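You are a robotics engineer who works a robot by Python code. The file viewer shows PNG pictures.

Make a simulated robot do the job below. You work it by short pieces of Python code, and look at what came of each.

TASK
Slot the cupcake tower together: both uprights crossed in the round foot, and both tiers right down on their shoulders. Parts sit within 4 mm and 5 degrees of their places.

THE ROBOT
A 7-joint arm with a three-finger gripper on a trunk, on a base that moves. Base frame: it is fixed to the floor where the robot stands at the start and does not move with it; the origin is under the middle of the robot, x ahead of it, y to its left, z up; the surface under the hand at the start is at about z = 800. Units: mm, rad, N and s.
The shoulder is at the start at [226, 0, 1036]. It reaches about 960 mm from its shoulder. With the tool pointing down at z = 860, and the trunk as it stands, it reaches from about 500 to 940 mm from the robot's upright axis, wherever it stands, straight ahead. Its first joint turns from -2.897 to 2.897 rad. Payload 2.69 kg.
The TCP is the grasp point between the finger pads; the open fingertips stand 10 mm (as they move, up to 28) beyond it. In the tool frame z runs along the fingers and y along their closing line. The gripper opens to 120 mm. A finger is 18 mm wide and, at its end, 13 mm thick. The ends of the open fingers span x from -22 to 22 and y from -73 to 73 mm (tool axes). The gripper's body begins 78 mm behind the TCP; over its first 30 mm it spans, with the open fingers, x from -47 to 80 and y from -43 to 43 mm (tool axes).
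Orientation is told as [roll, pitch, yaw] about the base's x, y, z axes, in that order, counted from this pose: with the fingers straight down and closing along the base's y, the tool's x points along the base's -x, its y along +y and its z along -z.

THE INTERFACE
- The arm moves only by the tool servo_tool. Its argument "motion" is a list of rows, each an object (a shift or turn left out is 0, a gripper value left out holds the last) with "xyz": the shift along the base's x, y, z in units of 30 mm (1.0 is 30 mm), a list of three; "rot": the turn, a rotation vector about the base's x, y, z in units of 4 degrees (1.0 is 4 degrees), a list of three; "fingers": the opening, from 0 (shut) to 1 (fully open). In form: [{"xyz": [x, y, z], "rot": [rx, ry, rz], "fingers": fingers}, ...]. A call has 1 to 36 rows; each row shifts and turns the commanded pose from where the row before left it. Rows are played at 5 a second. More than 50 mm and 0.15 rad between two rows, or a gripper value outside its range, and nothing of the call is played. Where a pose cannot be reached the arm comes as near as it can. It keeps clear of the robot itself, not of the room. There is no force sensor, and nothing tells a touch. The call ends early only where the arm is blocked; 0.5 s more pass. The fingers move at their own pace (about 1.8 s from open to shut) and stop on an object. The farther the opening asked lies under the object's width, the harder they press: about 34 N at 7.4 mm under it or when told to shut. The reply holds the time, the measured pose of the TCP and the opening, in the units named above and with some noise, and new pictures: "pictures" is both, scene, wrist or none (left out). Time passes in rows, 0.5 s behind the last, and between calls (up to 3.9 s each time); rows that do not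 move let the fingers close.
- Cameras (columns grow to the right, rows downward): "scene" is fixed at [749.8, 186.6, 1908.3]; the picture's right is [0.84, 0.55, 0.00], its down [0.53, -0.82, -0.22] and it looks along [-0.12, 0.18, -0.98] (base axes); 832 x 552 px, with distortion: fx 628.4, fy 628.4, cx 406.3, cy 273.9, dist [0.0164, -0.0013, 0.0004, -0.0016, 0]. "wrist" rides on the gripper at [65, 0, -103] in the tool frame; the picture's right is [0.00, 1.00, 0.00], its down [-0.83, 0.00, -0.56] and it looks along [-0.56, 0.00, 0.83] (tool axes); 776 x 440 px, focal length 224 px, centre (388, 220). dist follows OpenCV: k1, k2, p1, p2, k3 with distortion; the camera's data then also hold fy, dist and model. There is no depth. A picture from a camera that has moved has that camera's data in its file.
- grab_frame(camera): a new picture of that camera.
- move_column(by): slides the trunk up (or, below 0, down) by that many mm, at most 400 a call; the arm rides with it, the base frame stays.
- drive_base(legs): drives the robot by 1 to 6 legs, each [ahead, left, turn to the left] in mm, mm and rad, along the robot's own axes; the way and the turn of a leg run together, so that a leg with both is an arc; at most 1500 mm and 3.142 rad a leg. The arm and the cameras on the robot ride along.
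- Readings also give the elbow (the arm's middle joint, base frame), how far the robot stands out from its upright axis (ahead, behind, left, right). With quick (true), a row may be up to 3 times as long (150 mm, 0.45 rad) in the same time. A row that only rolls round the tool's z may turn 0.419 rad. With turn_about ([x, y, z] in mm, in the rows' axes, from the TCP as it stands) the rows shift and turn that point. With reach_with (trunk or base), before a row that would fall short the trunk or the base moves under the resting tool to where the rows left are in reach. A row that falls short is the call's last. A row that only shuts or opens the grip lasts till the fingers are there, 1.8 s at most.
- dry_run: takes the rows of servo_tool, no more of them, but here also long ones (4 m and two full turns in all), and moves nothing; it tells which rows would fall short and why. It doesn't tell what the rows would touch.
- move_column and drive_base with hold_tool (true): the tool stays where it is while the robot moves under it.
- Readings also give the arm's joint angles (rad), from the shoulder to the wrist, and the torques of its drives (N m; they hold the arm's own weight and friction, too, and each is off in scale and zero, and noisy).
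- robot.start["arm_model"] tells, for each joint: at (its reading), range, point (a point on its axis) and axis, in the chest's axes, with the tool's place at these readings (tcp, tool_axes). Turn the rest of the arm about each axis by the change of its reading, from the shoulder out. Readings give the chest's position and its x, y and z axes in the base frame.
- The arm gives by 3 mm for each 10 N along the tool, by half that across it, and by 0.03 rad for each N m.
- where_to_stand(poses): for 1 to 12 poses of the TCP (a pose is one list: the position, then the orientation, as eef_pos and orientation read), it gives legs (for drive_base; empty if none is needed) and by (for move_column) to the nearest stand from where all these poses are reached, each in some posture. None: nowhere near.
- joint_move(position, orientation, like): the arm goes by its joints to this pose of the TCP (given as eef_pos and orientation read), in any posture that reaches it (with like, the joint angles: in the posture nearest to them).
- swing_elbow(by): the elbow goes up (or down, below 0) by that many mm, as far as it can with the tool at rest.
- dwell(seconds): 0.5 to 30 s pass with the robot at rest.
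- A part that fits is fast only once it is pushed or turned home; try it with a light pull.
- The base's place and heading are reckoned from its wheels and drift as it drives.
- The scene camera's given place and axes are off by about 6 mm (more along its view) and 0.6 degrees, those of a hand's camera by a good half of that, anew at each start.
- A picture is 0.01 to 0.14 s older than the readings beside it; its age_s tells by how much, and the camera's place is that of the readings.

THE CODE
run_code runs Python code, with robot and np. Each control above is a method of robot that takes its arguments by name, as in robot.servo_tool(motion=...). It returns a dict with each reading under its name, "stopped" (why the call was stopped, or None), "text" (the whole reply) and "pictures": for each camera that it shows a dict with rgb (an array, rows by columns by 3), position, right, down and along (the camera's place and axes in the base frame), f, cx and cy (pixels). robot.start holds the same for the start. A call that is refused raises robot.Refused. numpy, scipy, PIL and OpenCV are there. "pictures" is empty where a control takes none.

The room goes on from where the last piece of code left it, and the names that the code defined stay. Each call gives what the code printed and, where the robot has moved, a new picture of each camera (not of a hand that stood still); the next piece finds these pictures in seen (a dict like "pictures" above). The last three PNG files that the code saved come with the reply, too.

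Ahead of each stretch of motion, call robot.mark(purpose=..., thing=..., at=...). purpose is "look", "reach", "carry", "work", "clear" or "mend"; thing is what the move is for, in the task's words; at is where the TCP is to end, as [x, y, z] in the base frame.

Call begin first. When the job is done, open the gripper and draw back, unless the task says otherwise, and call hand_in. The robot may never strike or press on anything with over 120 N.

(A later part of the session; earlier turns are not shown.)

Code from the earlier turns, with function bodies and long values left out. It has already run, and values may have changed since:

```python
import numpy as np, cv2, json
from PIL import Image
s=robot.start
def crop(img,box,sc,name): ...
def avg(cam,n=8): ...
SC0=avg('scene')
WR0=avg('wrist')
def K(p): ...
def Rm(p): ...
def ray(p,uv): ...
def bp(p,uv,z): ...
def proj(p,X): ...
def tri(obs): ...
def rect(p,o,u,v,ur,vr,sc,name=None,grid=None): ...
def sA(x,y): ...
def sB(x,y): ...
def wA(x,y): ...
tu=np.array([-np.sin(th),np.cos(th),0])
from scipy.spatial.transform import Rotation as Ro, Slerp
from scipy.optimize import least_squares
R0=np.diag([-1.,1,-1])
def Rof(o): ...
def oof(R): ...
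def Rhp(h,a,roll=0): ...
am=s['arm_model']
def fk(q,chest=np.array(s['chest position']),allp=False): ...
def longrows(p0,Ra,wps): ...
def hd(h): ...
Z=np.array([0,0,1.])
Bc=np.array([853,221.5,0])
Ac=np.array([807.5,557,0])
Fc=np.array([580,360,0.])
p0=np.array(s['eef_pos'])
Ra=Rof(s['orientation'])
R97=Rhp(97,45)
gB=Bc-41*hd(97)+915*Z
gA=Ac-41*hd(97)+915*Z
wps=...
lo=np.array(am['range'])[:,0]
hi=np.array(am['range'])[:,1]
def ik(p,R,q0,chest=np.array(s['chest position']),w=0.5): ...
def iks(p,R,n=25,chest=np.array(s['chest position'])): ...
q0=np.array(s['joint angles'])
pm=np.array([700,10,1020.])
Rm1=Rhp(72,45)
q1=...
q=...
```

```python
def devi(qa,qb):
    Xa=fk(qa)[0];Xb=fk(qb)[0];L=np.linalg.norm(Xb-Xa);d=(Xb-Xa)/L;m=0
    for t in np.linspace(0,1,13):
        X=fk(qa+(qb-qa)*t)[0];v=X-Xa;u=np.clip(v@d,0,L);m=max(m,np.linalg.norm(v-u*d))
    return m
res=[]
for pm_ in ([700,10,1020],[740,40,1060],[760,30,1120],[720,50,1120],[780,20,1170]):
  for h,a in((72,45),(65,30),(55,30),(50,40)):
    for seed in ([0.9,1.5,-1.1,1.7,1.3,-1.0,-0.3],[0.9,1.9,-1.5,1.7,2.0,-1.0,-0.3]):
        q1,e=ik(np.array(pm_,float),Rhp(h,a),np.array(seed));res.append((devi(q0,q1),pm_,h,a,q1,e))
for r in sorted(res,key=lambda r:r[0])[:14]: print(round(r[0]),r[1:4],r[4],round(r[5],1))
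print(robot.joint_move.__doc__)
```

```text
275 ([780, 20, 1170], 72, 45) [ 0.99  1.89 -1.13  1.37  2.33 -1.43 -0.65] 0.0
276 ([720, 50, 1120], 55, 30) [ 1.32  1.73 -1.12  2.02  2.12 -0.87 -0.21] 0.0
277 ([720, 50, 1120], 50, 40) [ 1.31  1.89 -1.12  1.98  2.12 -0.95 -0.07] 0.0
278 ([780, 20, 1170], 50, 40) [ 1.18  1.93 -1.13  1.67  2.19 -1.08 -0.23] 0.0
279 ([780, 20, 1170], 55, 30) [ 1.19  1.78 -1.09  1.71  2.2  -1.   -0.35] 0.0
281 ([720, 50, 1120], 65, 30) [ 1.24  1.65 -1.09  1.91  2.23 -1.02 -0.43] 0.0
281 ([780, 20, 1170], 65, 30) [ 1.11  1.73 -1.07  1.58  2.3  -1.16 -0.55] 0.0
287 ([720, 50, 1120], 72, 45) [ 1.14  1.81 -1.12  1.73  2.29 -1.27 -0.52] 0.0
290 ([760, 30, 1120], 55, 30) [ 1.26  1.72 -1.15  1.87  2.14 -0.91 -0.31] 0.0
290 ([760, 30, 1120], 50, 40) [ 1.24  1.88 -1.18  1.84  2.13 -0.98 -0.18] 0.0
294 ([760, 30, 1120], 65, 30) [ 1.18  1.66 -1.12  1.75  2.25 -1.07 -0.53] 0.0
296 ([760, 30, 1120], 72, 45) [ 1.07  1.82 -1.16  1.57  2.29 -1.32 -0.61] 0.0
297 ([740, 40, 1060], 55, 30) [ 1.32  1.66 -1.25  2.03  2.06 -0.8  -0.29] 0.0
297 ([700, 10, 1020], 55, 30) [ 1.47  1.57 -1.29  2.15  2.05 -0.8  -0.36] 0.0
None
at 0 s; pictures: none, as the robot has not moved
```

```python
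res=[]
for pm_ in ([700,40,1180],[740,40,1220],[700,80,1220],[760,20,1260],[680,60,1140],[660,60,1080]):
  for h,a in((72,45),(65,25),(65,10),(80,25),(80,10)):
    for seed in ([0.9,1.5,-1.1,1.7,1.0,-1.0,-0.3],[0.9,1.9,-1.5,1.7,2.0,-1.0,-0.3]):
        q1,e=ik(np.array(pm_,float),Rhp(h,a),np.array(seed));res.append((devi(q0,q1),pm_,h,a,q1,e))
for r in sorted(res,key=lambda r:r[0])[:24]: print(round(r[0]),r[1:4],r[4],round(r[5],1))
```

```text
229 ([700, 80, 1220], 65, 25) [ 1.19  1.75 -0.93  1.85  2.29 -1.02 -0.3 ] 0.0
229 ([700, 80, 1220], 65, 10) [ 1.21  1.56 -0.93  1.97  2.24 -0.81 -0.34] 0.0
233 ([760, 20, 1260], 72, 45) [ 0.94  2.02 -1.05  1.19  2.39 -1.57 -0.62] 0.0
235 ([760, 20, 1260], 80, 25) [ 0.95  1.79 -0.93  1.27  2.48 -1.45 -0.73] 0.0
236 ([700, 80, 1220], 80, 10) [ 1.06  1.49 -0.89  1.77  2.43 -1.07 -0.6 ] 0.0
237 ([760, 20, 1260], 65, 25) [ 1.09  1.8  -0.94  1.5   2.36 -1.2  -0.49] 0.0
238 ([700, 80, 1220], 80, 25) [ 1.05  1.69 -0.92  1.67  2.43 -1.24 -0.56] 0.0
239 ([760, 20, 1260], 80, 10) [ 0.97  1.6  -0.86  1.39  2.51 -1.28 -0.74] 0.0
240 ([700, 80, 1220], 72, 45) [ 1.06  1.96 -0.99  1.59  2.38 -1.38 -0.42] 0.0
244 ([740, 40, 1220], 72, 45) [ 1.02  1.95 -1.04  1.42  2.37 -1.46 -0.55] 0.0
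245 ([740, 40, 1220], 65, 25) [ 1.15  1.73 -0.96  1.68  2.32 -1.11 -0.44] 0.0
248 ([760, 20, 1260], 65, 10) [ 1.11  1.61 -0.89  1.63  2.34 -1.   -0.52] 0.0
248 ([700, 40, 1180], 65, 10) [ 1.28  1.45 -0.97  1.99  2.26 -0.87 -0.45] 0.0
248 ([740, 40, 1220], 80, 25) [ 1.02  1.7  -0.95  1.48  2.45 -1.34 -0.68] 0.0
249 ([740, 40, 1220], 80, 10) [ 1.03  1.51 -0.89  1.58  2.47 -1.19 -0.71] 0.0
251 ([700, 40, 1180], 65, 25) [ 1.26  1.65 -0.97  1.89  2.29 -1.05 -0.4 ] 0.0
251 ([740, 40, 1220], 65, 10) [ 1.17  1.54 -0.93  1.8   2.29 -0.92 -0.48] 0.0
253 ([680, 60, 1140], 65, 10) [ 1.33  1.39 -1.04  2.12  2.2  -0.79 -0.43] 0.0
256 ([700, 40, 1180], 80, 10) [ 1.14  1.41 -0.92  1.78  2.45 -1.13 -0.69] 0.0
259 ([680, 60, 1140], 65, 25) [ 1.31  1.6  -1.02  2.04  2.23 -0.96 -0.36] 0.0
259 ([700, 40, 1180], 80, 25) [ 1.13  1.61 -0.95  1.7   2.43 -1.27 -0.65] 0.0
259 ([700, 40, 1180], 72, 45) [ 1.15  1.88 -1.01  1.66  2.36 -1.37 -0.49] 0.0
265 ([660, 60, 1080], 65, 10) [ 1.43  1.3  -1.17  2.24  2.16 -0.75 -0.5 ] 0.0
267 ([680, 60, 1140], 80, 10) [ 1.19  1.34 -0.99  1.92  2.4  -1.06 -0.68] 0.0
at 0 s; pictures: none, as the robot has not moved
```

```python
np.set_printoptions(precision=2,suppress=True,linewidth=160)
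pm=np.array([710,30,1020.]);Rm1=Rhp(72,45)
q1,e=ik(pm,Rm1,np.array([1.1,1.7,-1.3,1.8,2.1,-1.2,-0.55]));print(q1,e)
robot.mark(purpose='reach',thing='upright with the slot at its top',at=[858,181,915])
try:
    r=robot.joint_move(position=list(pm),orientation=list(oof(Rm1)),like=list(q1));print(r['text'])
except robot.Refused as ex: print('refused',ex)
```

```text
[ 1.23  1.64 -1.23  1.9   2.16 -1.19 -0.56] 0.00021754864693318432
t: 5.7
eef_pos: [708.4, 29.1, 1019.4]
orientation: [-0.002, -0.782, 1.262]
grip_width: 120.1
joint angles: [1.229, 1.646, -1.229, 1.901, 2.164, -1.194, -0.565]
joint torques: [-0.47, 10.29, 5.77, -1.54, 0.5, 0.73, 0.09]
elbow: [378.8, -323.5, 1076.6]
trunk travel left (down, up): [-613.0, 0.0]
robot x, y, heading: [-0.3, 0.1, -0.003]
stands out: [783.0, 306.0, 306.0, 394.0]
chest position: [126.9, 1.0, 1036.5]
chest axes: [[1.0, 0.0, 0.0001], [0.0, 1.0, 0.0], [-0.0001, 0.0, 1.0]]
at 6 s; pictures: scene, wrist
```

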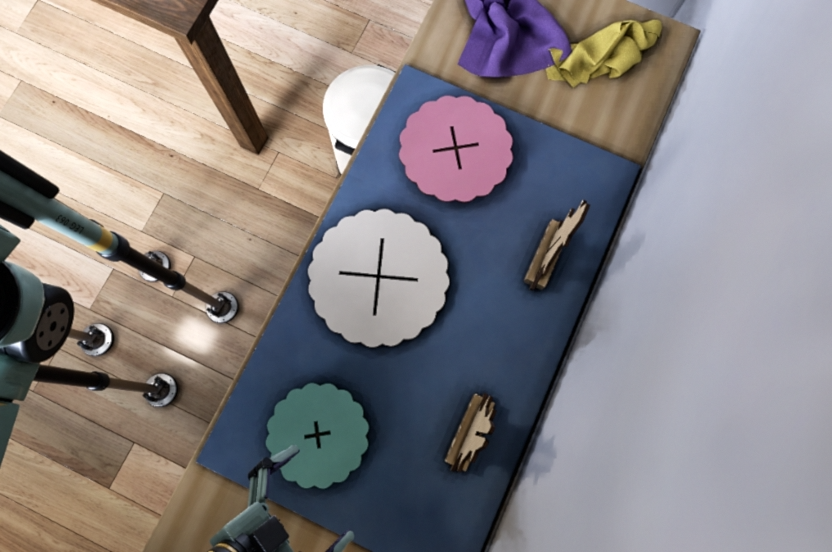

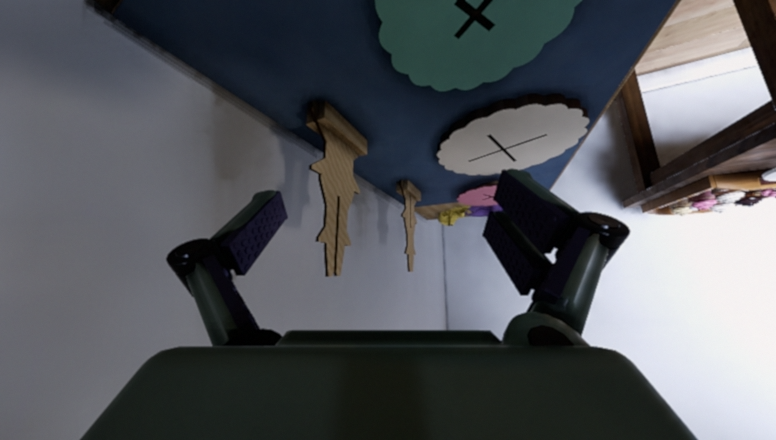

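```python
def snap(n=8,cams=('wrist','scene')):
    out={};P=[];O=[];G=[];T=[];Q=[]
    for cam in cams:
        fr=[robot.grab_frame(camera=cam) for _ in range(n)]
        ps=[f['pictures'][cam] for f in fr]
        p=dict(ps[-1]); p['f32']=np.mean([q['rgb'].astype(np.float32) for q in ps],0);p['rgb']=np.clip(p['f32']+.5,0,255).astype(np.uint8)
        for k in('position','right','down','along'): p[k]=np.mean([q[k] for q in ps],0)
        out[cam]=p
        for f in fr:
            if 'eef_pos' in f: P.append(f['eef_pos']);O.append(f['orientation']);G.append(f['grip_width']);T.append(f['joint torques']);Q.append(f['joint angles'])
    if P:
        out['p']=np.mean(P,0);out['R']=Ro.from_matrix([Rof(o) for o in O]).mean().as_matrix();out['g']=np.mean(G);out['tq']=np.mean(T,0);out['q']=np.mean(Q,0);out['sd']=np.std(P,0)
    out['last']=f
    return out
V1=snap()
print(V1['last']['text']);print({k:V1.get(k) for k in('p','g','sd','tq')})
def gam(im,g=0.7): return (255*(im/255.)**g).astype(np.uint8)
def crop2(img,box,sc,name=None,flip=False,g=1):
    im=Image.fromarray(gam(img,g)).crop(box); im=im.resize((int(im.width*sc),int(im.height*sc)),Image.BICUBIC)
    if flip: im=im.rotate(180)
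    if name: im.save(name)
    return im
w=V1['wrist']
crop2(w['rgb'],(290,90,440,290),5,'a.png',g=.7)
crop2(w['rgb'],(370,0,620,230),4,'b.png',g=.7)
w2=dict(w);w2['rgb']=gam(w['rgb'])
rect(w2,(850.5,221.5,0),-tu,(0,0,1),(-100,100),(790,1100),3,'c.png',20);
```

```text
taken
{'p': None, 'g': None, 'sd': None, 'tq': None}
at 6 s; pictures: a.png, b.png, c.png
```

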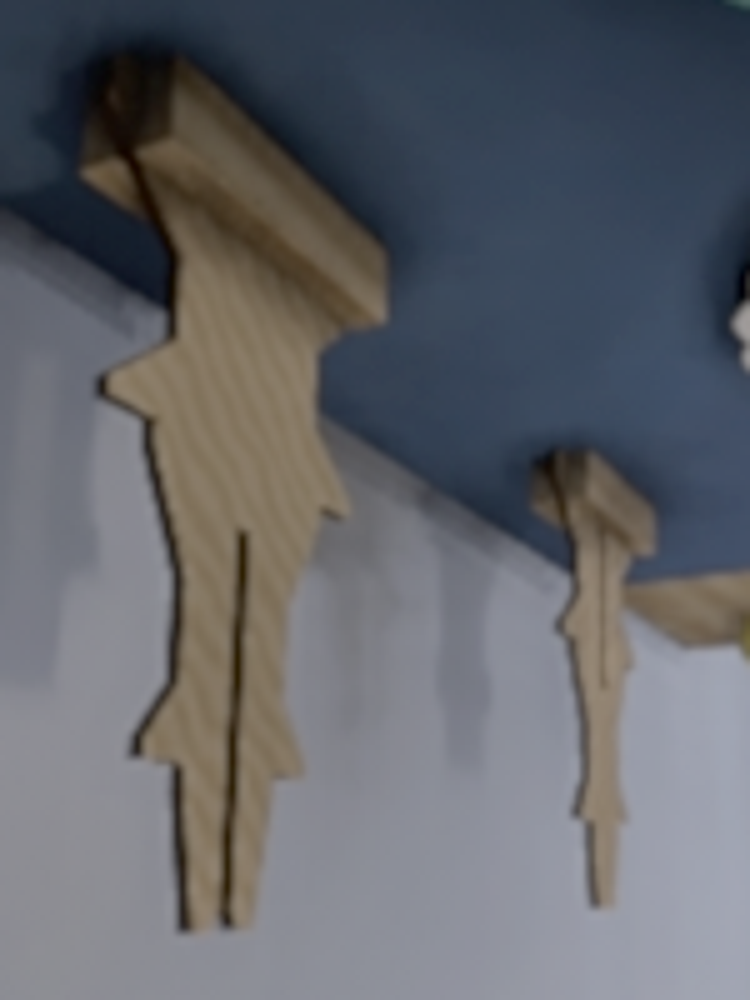

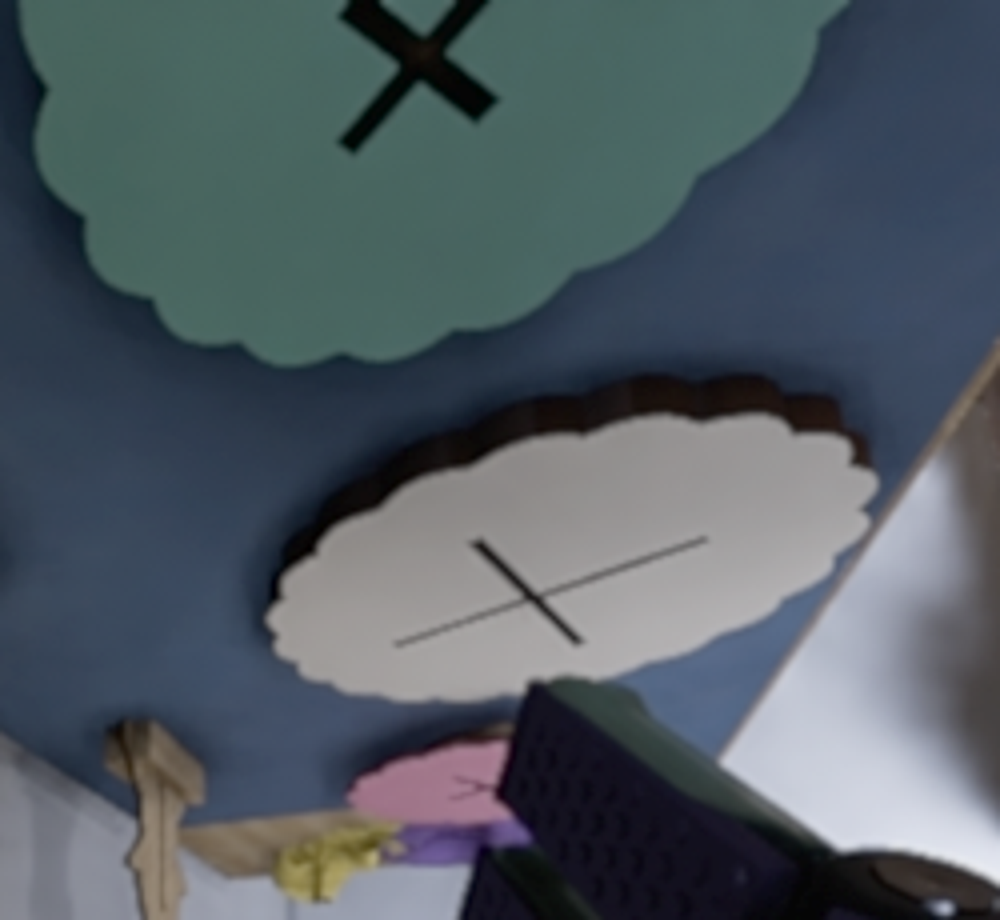

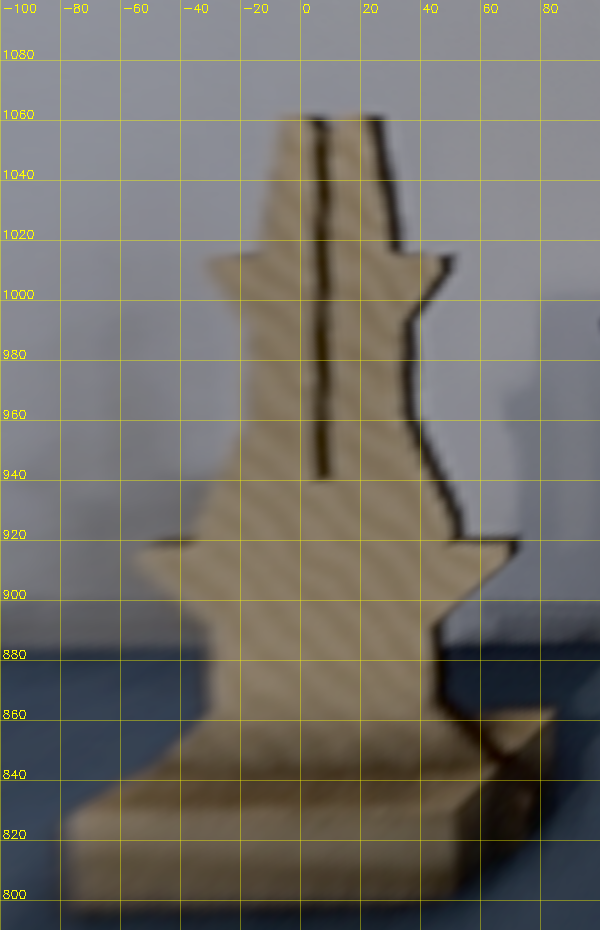

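```python
import time,os;print(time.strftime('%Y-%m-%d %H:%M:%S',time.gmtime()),os.cpu_count())
from scipy.ndimage import map_coordinates, gaussian_filter, gaussian_filter1d
V0={'scene':SC0,'wrist':WR0,'p':np.array(s['eef_pos']),'R':Rof(s['orientation'])}
V1['p']=np.array(r['eef_pos']);V1['R']=Rof(r['orientation'])
np.set_printoptions(precision=4,suppress=True,linewidth=160)
for V in(V0,V1):
    w=V['wrist'];print(V['R'].T@(w['position']-V['p']),(Rm(w)@V['R']).ravel())
SC1=avg('scene',24)
def lum(p): return p['rgb'].astype(np.float32).mean(2)
# polar profile of discs
import matplotlib; matplotlib.use('Agg'); import matplotlib.pyplot as plt
fig,ax=plt.subplots(3,1,figsize=(14,10))
for a_,(n,uv,z,Rr) in zip(ax,(('foot',(378.3,276),824,123),('pink',(455.6,147.2),842,103),('green',(317,434.3),842,84))):
    c=bp(SC0,uv,z)[0];ths=np.radians(np.arange(0,360,.5));rs=np.arange(Rr-14,Rr+10,.1)
    X=c+rs[None,:,None]*np.stack([np.cos(ths),np.sin(ths),0*ths],1)[:,None,:]
    u=proj(SC0,X.reshape(-1,3));I=map_coordinates(lum(SC0),[u[:,1],u[:,0]],order=3).reshape(len(ths),-1)
    g=np.gradient(I,axis=1);re=rs[g.argmin(1)];a_.plot(np.degrees(ths),re);a_.set_title(n);a_.grid()
    F=np.abs(np.fft.rfft(re-re.mean()));print(n,c,F[5:].argmax()+5,re.max(),re.min())
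plt.savefig('a.png')
```

```text
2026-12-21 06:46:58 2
[  66.0987    1.7306 -103.1679] [ 0.0063  1.     -0.0005 -0.8322  0.0051 -0.5544 -0.5544  0.0039  0.8323]
[  64.5612   -2.1213 -102.7383] [ 0.0034  1.     -0.0006 -0.8311  0.0025 -0.556  -0.556   0.0023  0.8312]
Traceback (most recent call last):
  File "code12", line 12, in <module>
    import matplotlib; matplotlib.use('Agg'); import matplotlib.pyplot as plt
    ^^^^^^^^^^^^^^^^^
ModuleNotFoundError: No module named 'matplotlib'
at 6 s; pictures: none, as the robot has not moved
```

```python
for V,rr in((V0,s),(V1,r)):
    X,Rt=fk(np.array(rr['joint angles']),np.array([126.,0,1036.5]));w=V['wrist']
    print(X,rr['eef_pos'],Rt.T@(w['position']-X),(Rm(w)@Rt).ravel())
def plot(curves,name,size=(1400,300)):
    ims=[]
    for c in curves:
        if isinstance(c,tuple): c=[c]
        im=np.full((size[1],size[0],3),255,np.uint8)
        xs=np.concatenate([a for a,b in c]);ys=np.concatenate([b for a,b in c]);x0,x1,y0,y1=np.nanmin(xs),np.nanmax(xs),np.nanmin(ys),np.nanmax(ys)
        for k,(x,y) in enumerate(c):
            pts=np.c_[(np.array(x)-x0)/(x1-x0)*(size[0]-60)+50,(y1-np.array(y))/(y1-y0+1e-9)*(size[1]-30)+10]
            cv2.polylines(im,[(pts*16).astype(np.int32)],False,[(0,0,200),(200,0,0),(0,150,0),(0,0,0),(200,0,200),(0,170,170)][k%6],1,cv2.LINE_AA,4)
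        for t in np.linspace(0,1,5):
            cv2.putText(im,'%.1f'%(y1-t*(y1-y0)),(0,int(t*(size[1]-30))+14),0,.4,(0,0,0),1)
        for t in np.linspace(0,1,11):
            cv2.putText(im,'%.1f'%(x0+t*(x1-x0)),(int(t*(size[0]-60))+35,size[1]-4),0,.4,(0,0,0),1)
        ims.append(im)
    Image.fromarray(np.vstack(ims)).save(name)
cs=[]
for (n,uv,z,Rr) in (('foot',(378.3,276),824,123),('pink',(455.6,147.2),842,103),('green',(317,434.3),842,84)):
    c=bp(SC0,uv,z)[0];ths=np.radians(np.arange(0,360,.5));rs=np.arange(Rr-14,Rr+10,.1)
    X=c+rs[None,:,None]*np.stack([np.cos(ths),np.sin(ths),0*ths],1)[:,None,:]
    u=proj(SC0,X.reshape(-1,3));I=map_coordinates(lum(SC0),[u[:,1],u[:,0]],order=3).reshape(len(ths),-1)
    g=np.gradient(I,axis=1);re=rs[g.argmin(1)];cs.append((np.degrees(ths),re))
    F=np.abs(np.fft.rfft(re-re.mean()));print(n,c,F[5:].argmax()+5,re.max(),re.min())
plot(cs,'a.png')
```

```text
[ 528.0308  -92.4111 1053.6777] [529.2, -94.0, 1053.0] [  65.137     0.3045 -102.3548] [ 0.005   1.      0.0003 -0.8311  0.0045 -0.5561 -0.5561  0.0025  0.8311]
[ 709.6588   29.3874 1019.5202] [708.4, 29.1, 1019.4] [  65.2239   -1.0185 -103.0467] [ 0.004   1.     -0.0002 -0.8305  0.0032 -0.5569 -0.557   0.0024  0.8306]
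foot [578.1042 359.5263 824.    ] 20 125.99999999999903 119.09999999999943
pink [565.9486 633.3991 842.    ] 16 104.99999999999909 98.69999999999945
green [644.1875  80.3068 842.    ] 16 85.09999999999914 79.09999999999948
at 6 s; pictures: a.png
```

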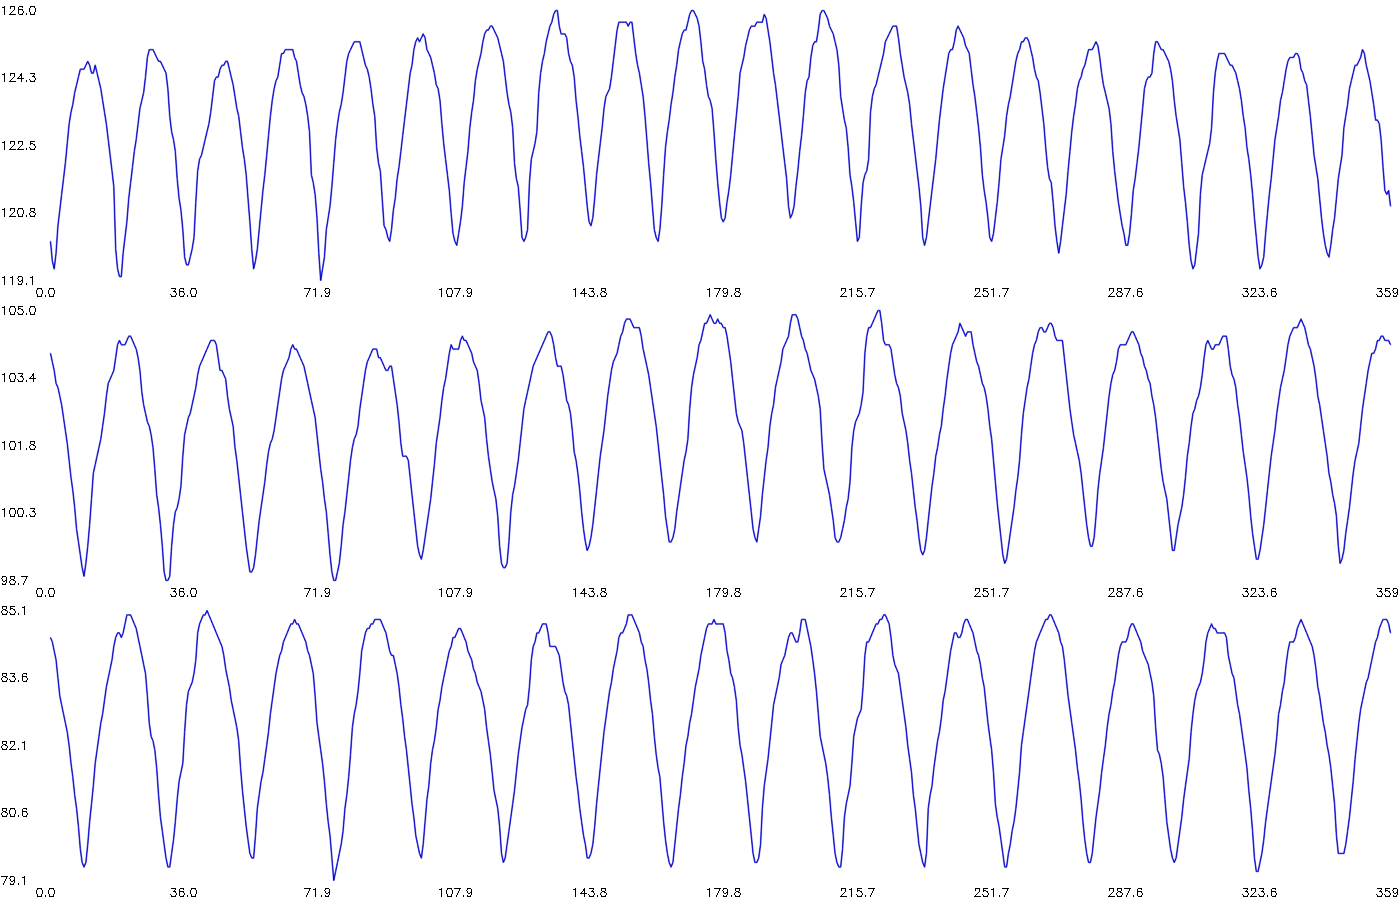

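```python
src=r'''
from scipy.special import ndtr
P={};SG={};P0={}
def addp(k,v,sg): P[k]=float(v);P0[k]=float(v);SG[k]=sg
def add6(pre,sp,sr):
    for i in range(3): addp(pre+'t%d'%i,0,sp);addp(pre+'r%d'%i,0,sr)
def g6(Q,pre): return np.array([Q[pre+'t%d'%i] for i in range(3)]),cv2.Rodrigues(np.array([Q[pre+'r%d'%i] for i in range(3)])*1e-3)[0]
CAMT=np.array([65,0,-103.]);CAMR=np.array([[0,1,0],[-0.8307,0,-0.5567],[-0.5567,0,0.8307]])
VIEWS={}
def toolpose(Q,v):
    V=VIEWS[v];t,R=g6(Q,v+'_');return V['p']+t,R@V['R']
def cam(Q,v,c):
    if c=='scene':
        t,R=g6(Q,'sc_');p=SC0;return dict(position=p['position']+t@Rm(p),R=R@SCR,f=p['f'],cx=p['cx'],cy=p['cy'],dist=p['dist'])
    X,Rt=toolpose(Q,v);t,R=g6(Q,'wm_')
    return dict(position=X+Rt@(CAMT+t),R=R@CAMR@Rt.T,f=224.3*(1+Q['wf']*1e-3),cx=387.5,cy=219.5,dist=None)
SCR=Ro.from_matrix(Rm(SC0)).as_matrix()
def pj(C,X):
    c=(np.asarray(X,float)-C['position'])@C['R'].T;z=np.maximum(c[...,2],1e-3);x=c[...,0]/z;y=c[...,1]/z
    if C['dist'] is not None:
        k1,k2,p1,p2,k3=C['dist'];r2=x*x+y*y;k=1+k1*r2+k2*r2*r2
        x,y=x*k+2*p1*x*y+p2*(r2+2*x*x),y*k+p1*(r2+2*y*y)+2*p2*x*y
    return np.stack([C['f']*x+C['cx'],C['f']*y+C['cy']],-1)
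def pic(v,c,Q=None):
    C=cam(Q or P,v,c);p=dict(position=C['position'],right=C['R'][0],down=C['R'][1],along=C['R'][2],f=C['f'],cx=C['cx'],cy=C['cy'],rgb=VIEWS[v][c]['rgb'])
    if C['dist'] is not None:p['dist']=C['dist']
    return p
# object poses: origin and axes (columns). uprights: axes u (in plane), n (normal), z ; origin at centre of the bottom edge
def opose(Q,o):
    R=Ro.from_euler('z',Q[o+'.yaw'],degrees=True).as_matrix()@Ro.from_rotvec([Q[o+'.a']*np.pi/180,Q[o+'.b']*np.pi/180,0]).as_matrix()
    return np.array([Q[o+'.x'],Q[o+'.y'],Q[o+'.z']]),R
def addo(o,x,y,z,yaw,sp=30,sy=10,st=0.02):
    for k,v,g in(('x',x,sp),('y',y,sp),('z',z,sp),('yaw',yaw,sy),('a',0,st),('b',0,st)): addp(o+'.'+k,v,g)
NS=dict(F=20,K=16,G=16)
def half(Q):
    g=lambda k:Q['U.'+k]
    return np.array([(g('w0'),0),(g('w0'),g('h0')),(g('w1'),g('h1')),(g('w1'),g('h2')),(g('w2'),g('h4')-g('d')),(g('w2'),g('h4')),(g('w3'),g('h4')),(g('w4'),g('h5')),(g('w4'),g('h6')),(g('w5'),g('h8')-g('d')),(g('w5'),g('h8')),(g('w6'),g('h8')),(g('w7'),g('h9')),(3.5,g('h9'))])
# samples: local point X1 (face edge), X2 (other edge of the dark strip), tangent T, outward N, kind
def samples(Q,kind,side=1):
    X1=[];X2=[];T=[];N=[];KD=[];SEG=[]
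    def seg(a,b,n,out,back,kd,m=0.0,sid=0):
        a=np.array(a,float);b=np.array(b,float);t=(b-a)/np.linalg.norm(b-a)
        f=(m+(1-2*m)*(np.arange(n)+.5)/n)[:,None]
        X=a+(b-a)*f;X1.append(X);X2.append(X+back);T.append(np.tile(t,(n,1)));N.append(np.tile(out,(n,1)));KD.extend([kd]*n);SEG.extend([sid]*n)
    if kind in 'FKG':
        n=NS[kind];k=np.arange(n)[:,None];f=np.array([-.3,-.15,0,.15,.3])[None,:];th=((k+f)*2*np.pi/n).ravel()
        def rim(th):
            r=Q[kind+'.R']-Q[kind+'.s']*(1-np.abs(np.cos(n*th/2)));return np.stack([r*np.cos(th),r*np.sin(th),0*th],1)
        X=rim(th);t=rim(th+1e-3)-rim(th-1e-3);t/=np.linalg.norm(t,axis=1,keepdims=True)
        X1.append(X);X2.append(X-[0,0,Q[kind+'.t']]);T.append(t);N.append(np.stack([t[:,1],-t[:,0],0*th],1));KD.extend([0]*len(th));SEG.extend([0]*len(th))
        L=Q[kind+'.L'];w=Q[kind+'.w']/2;m=dict(F=10,K=6,G=2)[kind]
        for i in range(4):
            d=hd(90*i);e=hd(90*i+90)
            seg(d*11-e*w,d*(L-3)-e*w,m,e,2*w*e,1,sid=1+i)
            seg(d*L-e*.3,d*L+e*.3,1,-d,0*d,2,sid=5+i)
    else:
        H=half(Q);t=Q['U.t'];y=side*t/2;back=np.array([0,-side*t,0])
        cnt=[3,8,5,5,1,3,8,6,4,1,3,9,2]
        for sg in(1,-1):
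            for i in range(len(H)-1):
                a=np.array([sg*H[i][0],y,H[i][1]]);b=np.array([sg*H[i+1][0],y,H[i+1][1]]);d=H[i+1]-H[i];d=d/np.linalg.norm(d)
                seg(a,b,cnt[i],np.array([sg*d[1],0,-d[0]]),back,0,.15,sid=sg*(i+1))
            seg([sg*8,y,0],[sg*(H[0][0]-5),y,0],8,np.array([0,0,-1.]),back,0,sid=sg*20)
        w=Q['U.ws']/2;hs=Q['U.hs'+kind];z0,z1=((hs+5,Q['U.h9']-6) if kind=='B' else (6,hs-5))
        seg([-w,y,z0],[-w,y,z1],20,np.array([1.,0,0]),np.array([2*w,0,0]),1,sid=30)
        seg([-.3,y,hs],[.3,y,hs],1,np.array([0,0,1. if kind=='B' else -1]),np.zeros(3),2,sid=31)
    return np.vstack(X1),np.vstack(X2),np.vstack(T),np.vstack(N),np.array(KD),np.array(SEG)
def wpose(Q,o,v):
    if o in HELD:
        X,Rt=toolpose(Q,v);t,R=g6(Q,o+'_');t0,Rr=HELD[o];Rl=Rr@R
        return X+Rt@(t0+Rr@t),Rt@Rl
    return opose(Q,o)
HELD={}
OBS={}
def sideof(Q,o,v,C):
    O,R=wpose(Q,o,v);return 1 if (C['position']-O)@R[:,1]>0 else -1
def measure(v,c,o,rng=1.5,sel=None,mask=None,sig=None,W=3.0,mincon=18):
    C=cam(P,v,c);O,R=wpose(P,o,v);side=sideof(P,o,v,C)
    x1,x2,t,n,kd,sg=samples(P,o[0],side);X1=O+x1@R.T;X2=O+x2@R.T;T=t@R.T;N=n@R.T
    u1=pj(C,X1);u2=pj(C,X2);tt=pj(C,X1+.2*T)-u1;tl=np.linalg.norm(tt,axis=1,keepdims=True);tt/=tl;nn=np.c_[tt[:,1],-tt[:,0]]
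    nn*=np.sign(((pj(C,X1+.2*N)-u1)*nn).sum(1))[:,None]
    wd=np.maximum(((u2-u1)*nn).sum(1),0)
    img=VIEWS[v][c].get('f32',VIEWS[v][c]['rgb'].astype(np.float32));h,w_=img.shape[:2]
    ok=(u1[:,0]>5)&(u1[:,0]<w_-6)&(u1[:,1]>5)&(u1[:,1]<h-6)&(((X1-C['position'])@C['R'][2])>20)
    if sel is not None: ok&=sel(x1,sg,kd,u1)
    if mask is not None:
        for uu in(u1,u2): ok&=~mask[np.clip(uu[:,1].round().astype(int),0,h-1),np.clip(uu[:,0].round().astype(int),0,w_-1)]
    sig=sig or SIG[c];ds=np.arange(-rng,rng+1e-6,.05);out=[]
    for i in np.where(ok)[0]:
        wi=wd[i];wide=wi>5 and kd[i]==0
        if wide: wi=0
        ss=np.arange(-W-rng*.5,wi+W+rng*.5+.01,.5);ts=np.array([0.]) if kd[i]==2 else np.array([-.7,0,.7])
        pts=(u1[i]+ss[:,None,None]*nn[i]+ts[None,:,None]*tt[i]).astype(np.float32)
        pr=cv2.remap(img,pts[...,0],pts[...,1],cv2.INTER_CUBIC,borderMode=cv2.BORDER_REPLICATE).mean(1)
        a=ndtr((ss[None]-ds[:,None])/sig);b=ndtr((ss[None]-ds[:,None]-wi)/sig)
        dark=DARK[c]
        if kd[i]==1: A=np.stack([1-a+b,a-b],-1);Y=np.broadcast_to(pr,(len(ds),)+pr.shape)
        else: A=np.stack([1-a,b],-1);Y=pr[None]-(a-b)[...,None]*dark
        AtA=np.einsum('dsi,dsj->dij',A,A)+1e-6*np.eye(2);cf=np.linalg.solve(AtA,np.einsum('dsi,dsc->dic',A,Y));E=((Y-A@cf)**2).sum((1,2))
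        if kd[i]>0: E=np.where(cf[:,0].sum(1)>cf[:,1].sum(1),E,1e9)
        j=E.argmin()
        if j in(0,len(ds)-1) or E[j]>1e8: continue
        cur=(E[j-1]+E[j+1]-2*E[j])/.05**2;rms=np.sqrt(E[j]/pr.size)
        con=np.abs(pr.max(0)-pr.min(0)).max()
        if con<mincon or cur<=0 or cur>1e8: continue
        sd=np.sqrt(2*(rms**2+1)*6/cur+.1**2)
        if kd[i]==2: sd=np.hypot(sd,.25)
        if sd>.7: continue
        fr=0. if wide else (.5 if wi>0 else 0.)
        out.append((i,fr,*(u1[i]+(ds[j]+fr*wi)*nn[i]),*nn[i],sd,ds[j],rms,kd[i]))
    OBS[(v,c,o)]=dict(side=side,d=np.array(out).reshape(-1,10));return OBS[(v,c,o)]['d']
SIG=dict(scene=.75,wrist=.75);DARK=dict(scene=np.array([35,22,15.]),wrist=np.array([25,16,12.]))
def resid(Q,key,cache=None):
    v,c,o=key;ob=OBS[key];d=ob['d'];C=cam(Q,v,c);O,R=wpose(Q,o,v)
    ck=(o[0],ob['side'])
    if cache is not None and ck in cache: x1,x2=cache[ck]
    else:
        x1,x2=samples(Q,o[0],ob['side'])[:2]
        if cache is not None: cache[ck]=(x1,x2)
    i=d[:,0].astype(int);x=x1[i]+(x2[i]-x1[i])*d[:,1:2]
    e=((pj(C,O+x@R.T)-d[:,2:4])*d[:,4:6]).sum(1)+Q['eb_'+c]*(d[:,1]==0)
    return e/d[:,6]
EXTRA=[]
def deps(key):
    v,c,o=key;pre=[o+'.',o+'_','eb_'+c,('U.' if o[0] in 'AB' else o[0]+'.')]
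    pre+=['sc_'] if c=='scene' else ['wm_','wf']
    if c=='wrist' or o in HELD: pre.append(v+'_')
    return tuple(pre)
def isshape(k): return k.startswith('U.') or (k[1]=='.' and k[2:] in('R','s','t','L','w'))
def solve(keys=None,free=None,it=4,verbose=True):
    global COV,FREE
    keys=[k for k in (keys or OBS) if len(OBS[k]['d'])];names=[k for k in P if free is None or k.startswith(tuple(free))];ix={k:i for i,k in enumerate(names)}
    for _ in range(it):
        H=np.diag([1/SG[k]**2 for k in names]);g=np.array([(P[k]-P0[k])/SG[k]**2 for k in names]);cache={}
        for key in keys:
            r0=resid(P,key,cache);w=1/(1+(r0/2)**2)*min(1,60/len(r0))**.5;ks=[k for k in names if k.startswith(deps(key))]
            if not ks: continue
            J=np.zeros((len(r0),len(ks)))
            for j,k in enumerate(ks):
                Q=dict(P);Q[k]+=1e-3;J[:,j]=(resid(Q,key,None if isshape(k) else cache)-r0)/1e-3
            id_=[ix[k] for k in ks];H[np.ix_(id_,id_)]+=J.T@(J*w[:,None]);g[id_]+=J.T@(w*r0)
        for fn,pre in EXTRA:
            r0=np.atleast_1d(fn(P));ks=[k for k in names if k.startswith(tuple(pre))]
            if not ks: continue
            J=np.zeros((len(r0),len(ks)))
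            for j,k in enumerate(ks):
                Q=dict(P);Q[k]+=1e-3;J[:,j]=(np.atleast_1d(fn(Q))-r0)/1e-3
            id_=[ix[k] for k in ks];H[np.ix_(id_,id_)]+=J.T@J;g[id_]+=J.T@r0
        dx=-np.linalg.solve(H,g)
        for k,d in zip(names,dx): P[k]+=d
    COV=np.linalg.inv(H);FREE=ix
    if verbose:
        for key in keys:
            r0=resid(P,key);print(key,len(r0),'med px %.2f'%np.median(np.abs(r0*OBS[key]['d'][:,6])),'chi %.2f'%np.median(np.abs(r0)))
def show(*pre):
    for p in pre: print(p,' '.join('%s=%.2f(%.2f)'%(k[len(p):],P[k],np.sqrt(COV[FREE[k],FREE[k]]) if k in FREE else 0) for k in P if k.startswith(p)))
def outline(Q,kind,side):
    if kind in 'FKG':
        n=NS[kind];th=np.linspace(0,2*np.pi,n*12+1);r=Q[kind+'.R']-Q[kind+'.s']*(1-np.abs(np.cos(n*th/2)));L=Q[kind+'.L'];w=Q[kind+'.w']/2
        cr=[q for i in range(4) for q in(hd(90*i)*w-hd(90*i+90)*w,hd(90*i)*L-hd(90*i+90)*w,hd(90*i)*L+hd(90*i+90)*w)]
        return [np.stack([r*np.cos(th),r*np.sin(th),0*th],1),np.array(cr+cr[:1])]
    H=half(Q)[:-1];w=Q['U.ws']/2;hs=Q['U.hs'+kind];h9=Q['U.h9']
    H=np.vstack([[(0,0)],H,[(w,h9),(w,hs),(0,hs)]]) if kind=='B' else np.vstack([[(0,hs),(w,hs),(w,0)],H,[(0,h9)]])
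    H=np.vstack([H,H[::-1]*[-1,1]]);return [np.c_[H[:,0],np.full(len(H),sd*Q['U.t']/2),H[:,1]] for sd in(side,-side)]
def overlay(v,c,objs,box,sc,name=None,g=.8,pts=True,flip=False):
    im=np.array(crop2(VIEWS[v][c]['rgb'],box,sc,g=g));C=cam(P,v,c);f=lambda u:(((u-box[:2]+.5)*sc-.5)*16).clip(-1e6,1e6).astype(np.int32)
    for o in objs:
        O,R=wpose(P,o,v)
        for k,x in enumerate(outline(P,o[0],sideof(P,o,v,C))):
            cv2.polylines(im,[f(pj(C,O+x@R.T))],False,(255,0,0) if k==0 or o[0] in'FKG' else (0,200,255),1,cv2.LINE_AA,4)
        if pts and (v,c,o) in OBS:
            for u in f(OBS[(v,c,o)]['d'][:,2:4]): cv2.circle(im,tuple(int(a) for a in u),24,(0,255,0),-1,cv2.LINE_AA,4)
    if flip: im=im[::-1,::-1]
    if name: Image.fromarray(im).save(name)
    return im
'''
exec(src)
CH=np.array([126.,0,1036.5])
def addview(name,V,rr):
    X,Rt=fk(np.array(rr['joint angles']),CH);Rt=Ro.from_matrix(Rt).as_matrix()
    V=dict(V);V['fk']=(X,Rt);V['rd']=rr
    w=V['wrist'];Xc=w['position']-Rt@CAMT
    V['p']=(X*2+Xc+np.array(rr['eef_pos']))/4;V['R']=Ro.from_matrix([Rt,Rof(rr['orientation'])]).mean().as_matrix()
    VIEWS[name]=V;add6(name+'_',.7,1.5)
add6('sc_',6,10);SG['sc_t2']=10;add6('wm_',3,6);addp('wf',0,1);addp('eb_scene',0,.3);addp('eb_wrist',0,.3)
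V0['scene']=SC0
addview('v0',V0,s);addview('v1',V1,r)
addo('F0',578,359.6,824,28);addo('K0',565.6,633.4,842,43.5);addo('G0',644.2,80.3,842,44)
for k,R_,L,t in(('F',125.3,69,18),('K',104.5,44,4),('G',84.8,22.5,4)):
    addp(k+'.R',R_,5);addp(k+'.s',6.3,2);addp(k+'.L',L,3);addp(k+'.w',5.5,.01);addp(k+'.t',t,3 if k=='F' else .01)
for k,v in dict(w0=68,h0=20,w1=37,h1=57,h2=85,w2=62,h4=113,d=5,w3=43,w4=26,h5=153,h6=187,w5=39,h8=209,w6=22,w7=16,h9=255,hsB=134,hsA=134).items(): addp('U.'+k,v,5)
addp('U.t',4,.01);addp('U.ws',5.2,.01);SG['U.d']=1;SG['U.h0']=2
addo('B0',853,218,806,97,st=.7);addo('A0',807.5,556,806,97,st=.7)
overlay('v1','wrist',['F0','G0','K0','B0','A0'],(280,0,620,300),3,'a.png')
overlay('v0','wrist',['F0','G0','K0','B0','A0'],(420,40,776,350),3,'b.png')
overlay('v0','scene',['F0','G0','K0','B0','A0'],(250,80,620,500),2.5,'c.png');
```

```text
at 6 s; pictures: a.png, b.png, c.png
```

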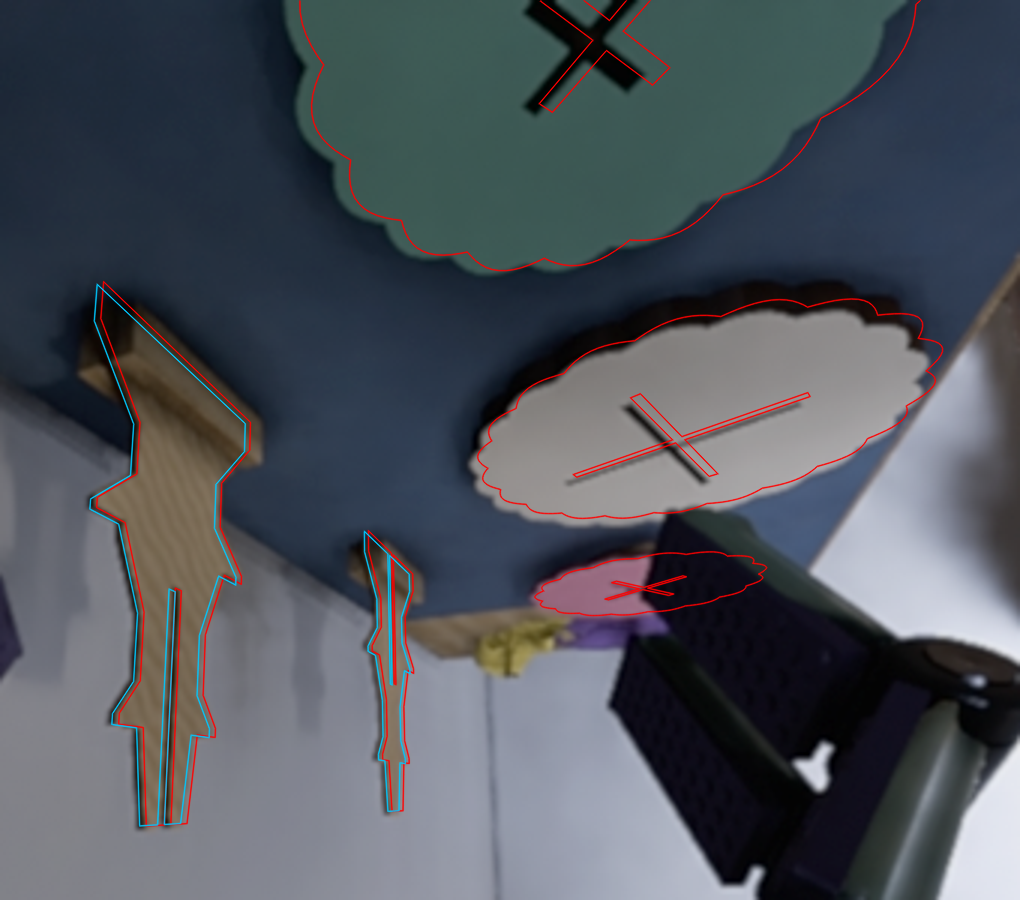

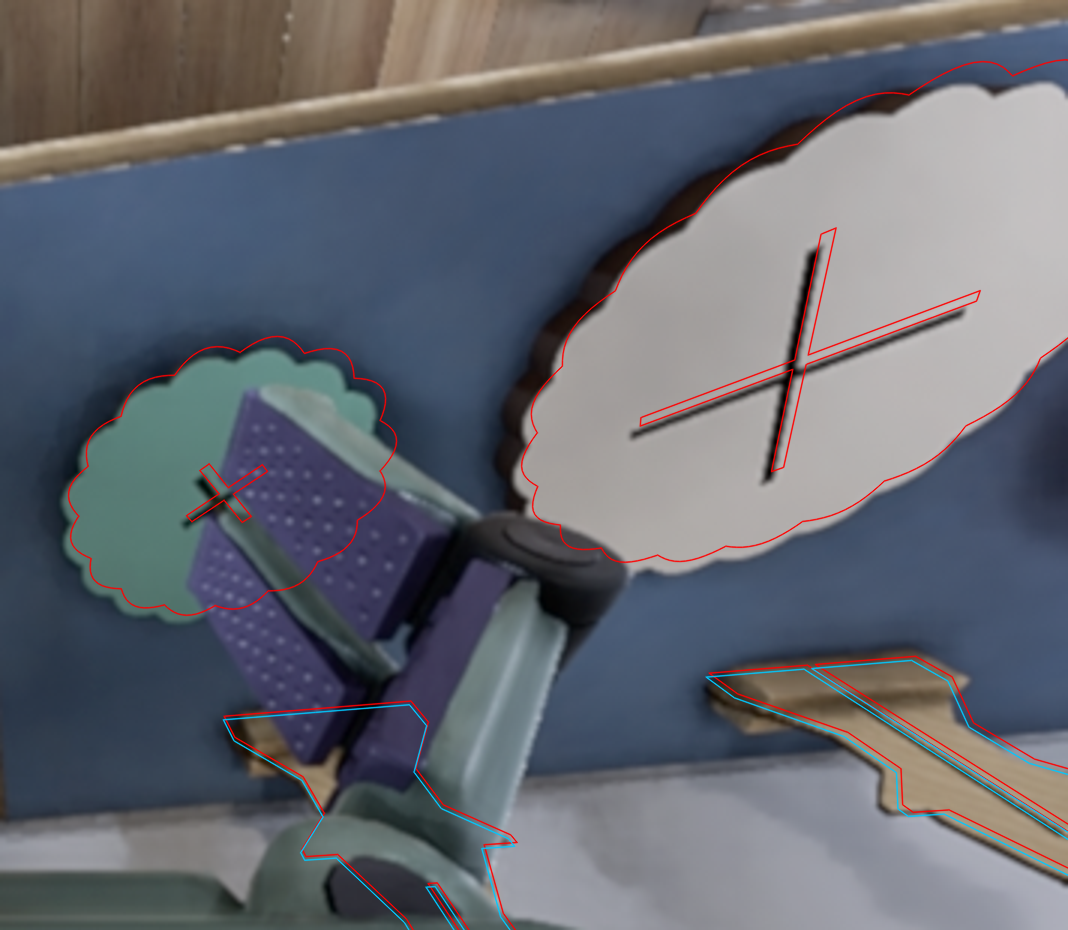

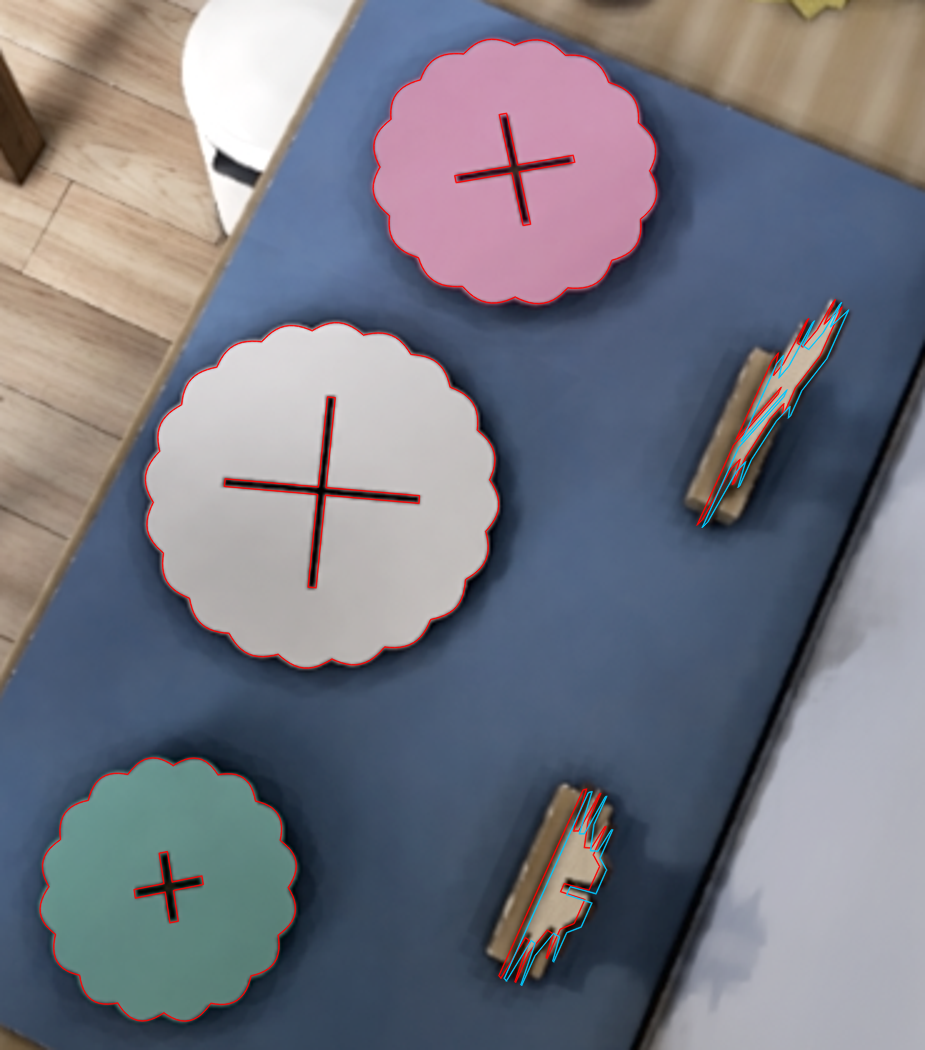

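```python
def ptobs(v,c,o,loc,uv,sd=.6):
    def fn(Q):
        O,R=wpose(Q,o,v);l=loc(Q) if callable(loc) else np.array(loc,float)
        return (pj(cam(Q,v,c),O+R@l)-np.array(uv))/sd
    EXTRA.append((fn,[o+'.',o+'_','sc_','wm_',v+'_','U.',o[0]+'.']))
b1=lambda x,y:(370+x/4-.375,y/4-.375)
c0=lambda x,y:(420+x/3-.33,30+y/3-.33)
ptobs('v1','wrist','F0',(0,0,0),b1(535,598));ptobs('v1','wrist','F0',lambda Q:(Q['F.L'],0,0),b1(396,645));ptobs('v1','wrist','F0',lambda Q:(-Q['F.L'],0,0),b1(707,538))
ptobs('v1','wrist','F0',lambda Q:(0,Q['F.L'],0),b1(582,644));ptobs('v1','wrist','F0',lambda Q:(0,-Q['F.L'],0),b1(476,540))
ptobs('v1','wrist','G0',(0,0,0),b1(421,58));ptobs('v1','wrist','G0',lambda Q:(Q['G.L'],0,0),b1(345,148));ptobs('v1','wrist','G0',lambda Q:(0,Q['G.L'],0),b1(487,111))
ptobs('v1','wrist','K0',(0,0,0),b1(485,788))
ptobs('v0','wrist','F0',(0,0,0),c0(790,405));ptobs('v0','wrist','F0',lambda Q:(0,Q['F.L'],0),c0(965,341));ptobs('v0','wrist','F0',lambda Q:(0,-Q['F.L'],0),c0(632,466))
ptobs('v0','wrist','G0',(0,0,0),c0(214,534))
for o in('F0','G0','K0'): measure('v0','scene',o)
solve(free=['sc_','wm_','v0_','v1_','F0','G0','K0','F.','G.','K.']);show('sc_','wm_','F0.','G0.','K0.')
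def polymask(polys,shape=(440,776)):
    m=np.zeros(shape,np.uint8)
    for p in polys: cv2.fillPoly(m,[np.array(p,np.int32)],1)
    return m>0
MOPEN=polymask([[(494,165),(530,165),(580,205),(635,215),(635,245),(590,345),(776,440),(0,440),(200,335),(160,260),(175,238),(255,186),(288,186),(293,220),(245,280),(280,326),(505,326),(478,235)]])
def remeasure0(rng):
    for o in('F0','G0','K0'): measure('v0','scene',o,rng)
    for o in('F0','G0'): measure('v0','wrist',o,rng,mask=MOPEN)
    for o in('F0','G0','K0'): measure('v1','wrist',o,rng,mask=MOPEN)
for rng in(2,1.2):
    remeasure0(rng);EXTRA.clear();solve(free=['sc_','wm_','v0_','v1_','F0','G0','K0','F.','G.','K.','eb_','wf'])
show('sc_','wm_','v0_','v1_','F0.','G0.','K0.','F.','G.','K.','eb_','wf')
overlay('v1','wrist',['F0','G0','K0','B0','A0'],(280,0,620,300),3,'a.png')
overlay('v0','wrist',['F0','G0','K0','B0','A0'],(420,40,776,350),3,'b.png')
overlay('v0','scene',['B0','A0'],(430,180,620,490),4,'c.png');
```

```text
('v0', 'scene', 'F0') 144 med px 0.05 chi 0.36
('v0', 'scene', 'G0') 92 med px 0.06 chi 0.39
('v0', 'scene', 'K0') 108 med px 0.06 chi 0.47
sc_ t0=-1.43(2.59) r0=-0.53(1.45) t1=3.51(3.09) r1=-2.75(1.72) t2=-2.74(6.85) r2=4.14(4.44)
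wm_ t0=1.61(2.15) r0=-1.23(4.45) t1=0.55(2.05) r1=-2.96(3.92) t2=-0.17(2.46) r2=0.14(4.11)
F0. x=581.33(1.73) y=357.00(3.65) z=828.44(4.35) yaw=28.00(0.26) a=-0.00(0.02) b=0.00(0.02)
G0. x=648.35(1.55) y=78.27(2.07) z=842.20(4.25) yaw=43.01(0.27) a=-0.00(0.02) b=-0.00(0.02)
K0. x=567.86(2.59) y=631.49(6.14) z=843.16(5.36) yaw=43.01(0.27) a=-0.00(0.02) b=-0.00(0.02)
('v0', 'scene', 'F0') 144 med px 0.05 chi 0.41
('v0', 'scene', 'G0') 92 med px 0.06 chi 0.39
('v0', 'scene', 'K0') 108 med px 0.05 chi 0.39
('v0', 'wrist', 'F0') 104 med px 0.05 chi 0.39
('v0', 'wrist', 'G0') 54 med px 0.07 chi 0.58
('v1', 'wrist', 'F0') 131 med px 0.05 chi 0.47
('v1', 'wrist', 'G0') 48 med px 0.07 chi 0.48
('v1', 'wrist', 'K0') 37 med px 0.15 chi 0.73
('v0', 'scene', 'F0') 144 med px 0.05 chi 0.42
('v0', 'scene', 'G0') 92 med px 0.06 chi 0.43
('v0', 'scene', 'K0') 108 med px 0.05 chi 0.41
('v0', 'wrist', 'F0') 105 med px 0.05 chi 0.45
('v0', 'wrist', 'G0') 53 med px 0.06 chi 0.51
('v1', 'wrist', 'F0') 132 med px 0.05 chi 0.47
('v1', 'wrist', 'G0') 48 med px 0.07 chi 0.55
('v1', 'wrist', 'K0') 39 med px 0.14 chi 0.62
sc_ t0=-0.04(2.39) r0=-0.93(1.15) t1=2.06(2.51) r1=-2.22(1.47) t2=1.25(6.38) r2=5.85(2.40)
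wm_ t0=0.20(1.68) r0=-6.63(1.15) t1=0.87(1.67) r1=-3.85(2.10) t2=-0.54(2.36) r2=4.05(1.66)
v0_ t0=-0.18(0.67) r0=0.18(1.32) t1=0.28(0.66) r1=-0.66(1.11) t2=-0.42(0.58) r2=0.36(1.14)
v1_ t0=0.16(0.67) r0=-1.05(1.13) t1=-0.26(0.66) r1=0.25(1.30) t2=0.44(0.59) r2=-0.13(1.14)
F0. x=580.57(1.40) y=359.67(3.22) z=824.88(3.78) yaw=28.14(0.14) a=0.00(0.02) b=0.02(0.02)
G0. x=648.05(1.24) y=81.01(1.58) z=838.59(3.69) yaw=43.20(0.15) a=-0.01(0.02) b=-0.01(0.02)
K0. x=565.97(1.85) y=635.65(5.38) z=836.08(3.74) yaw=43.07(0.15) a=0.01(0.02) b=-0.01(0.02)
F. R=124.92(1.04) s=5.81(0.12) L=69.72(0.62) w=5.50(0.01) t=19.77(0.74)
G. R=84.81(0.70) s=5.79(0.11) L=21.59(0.23) w=5.50(0.01) t=4.00(0.01)
K. R=105.02(0.88) s=5.76(0.19) L=42.46(0.47) w=5.50(0.01) t=4.00(0.01)
eb_ scene=0.00(0.03) wrist=0.15(0.03)
wf =1.16(0.76)
at 6 s; pictures: a.png, b.png, c.png
```

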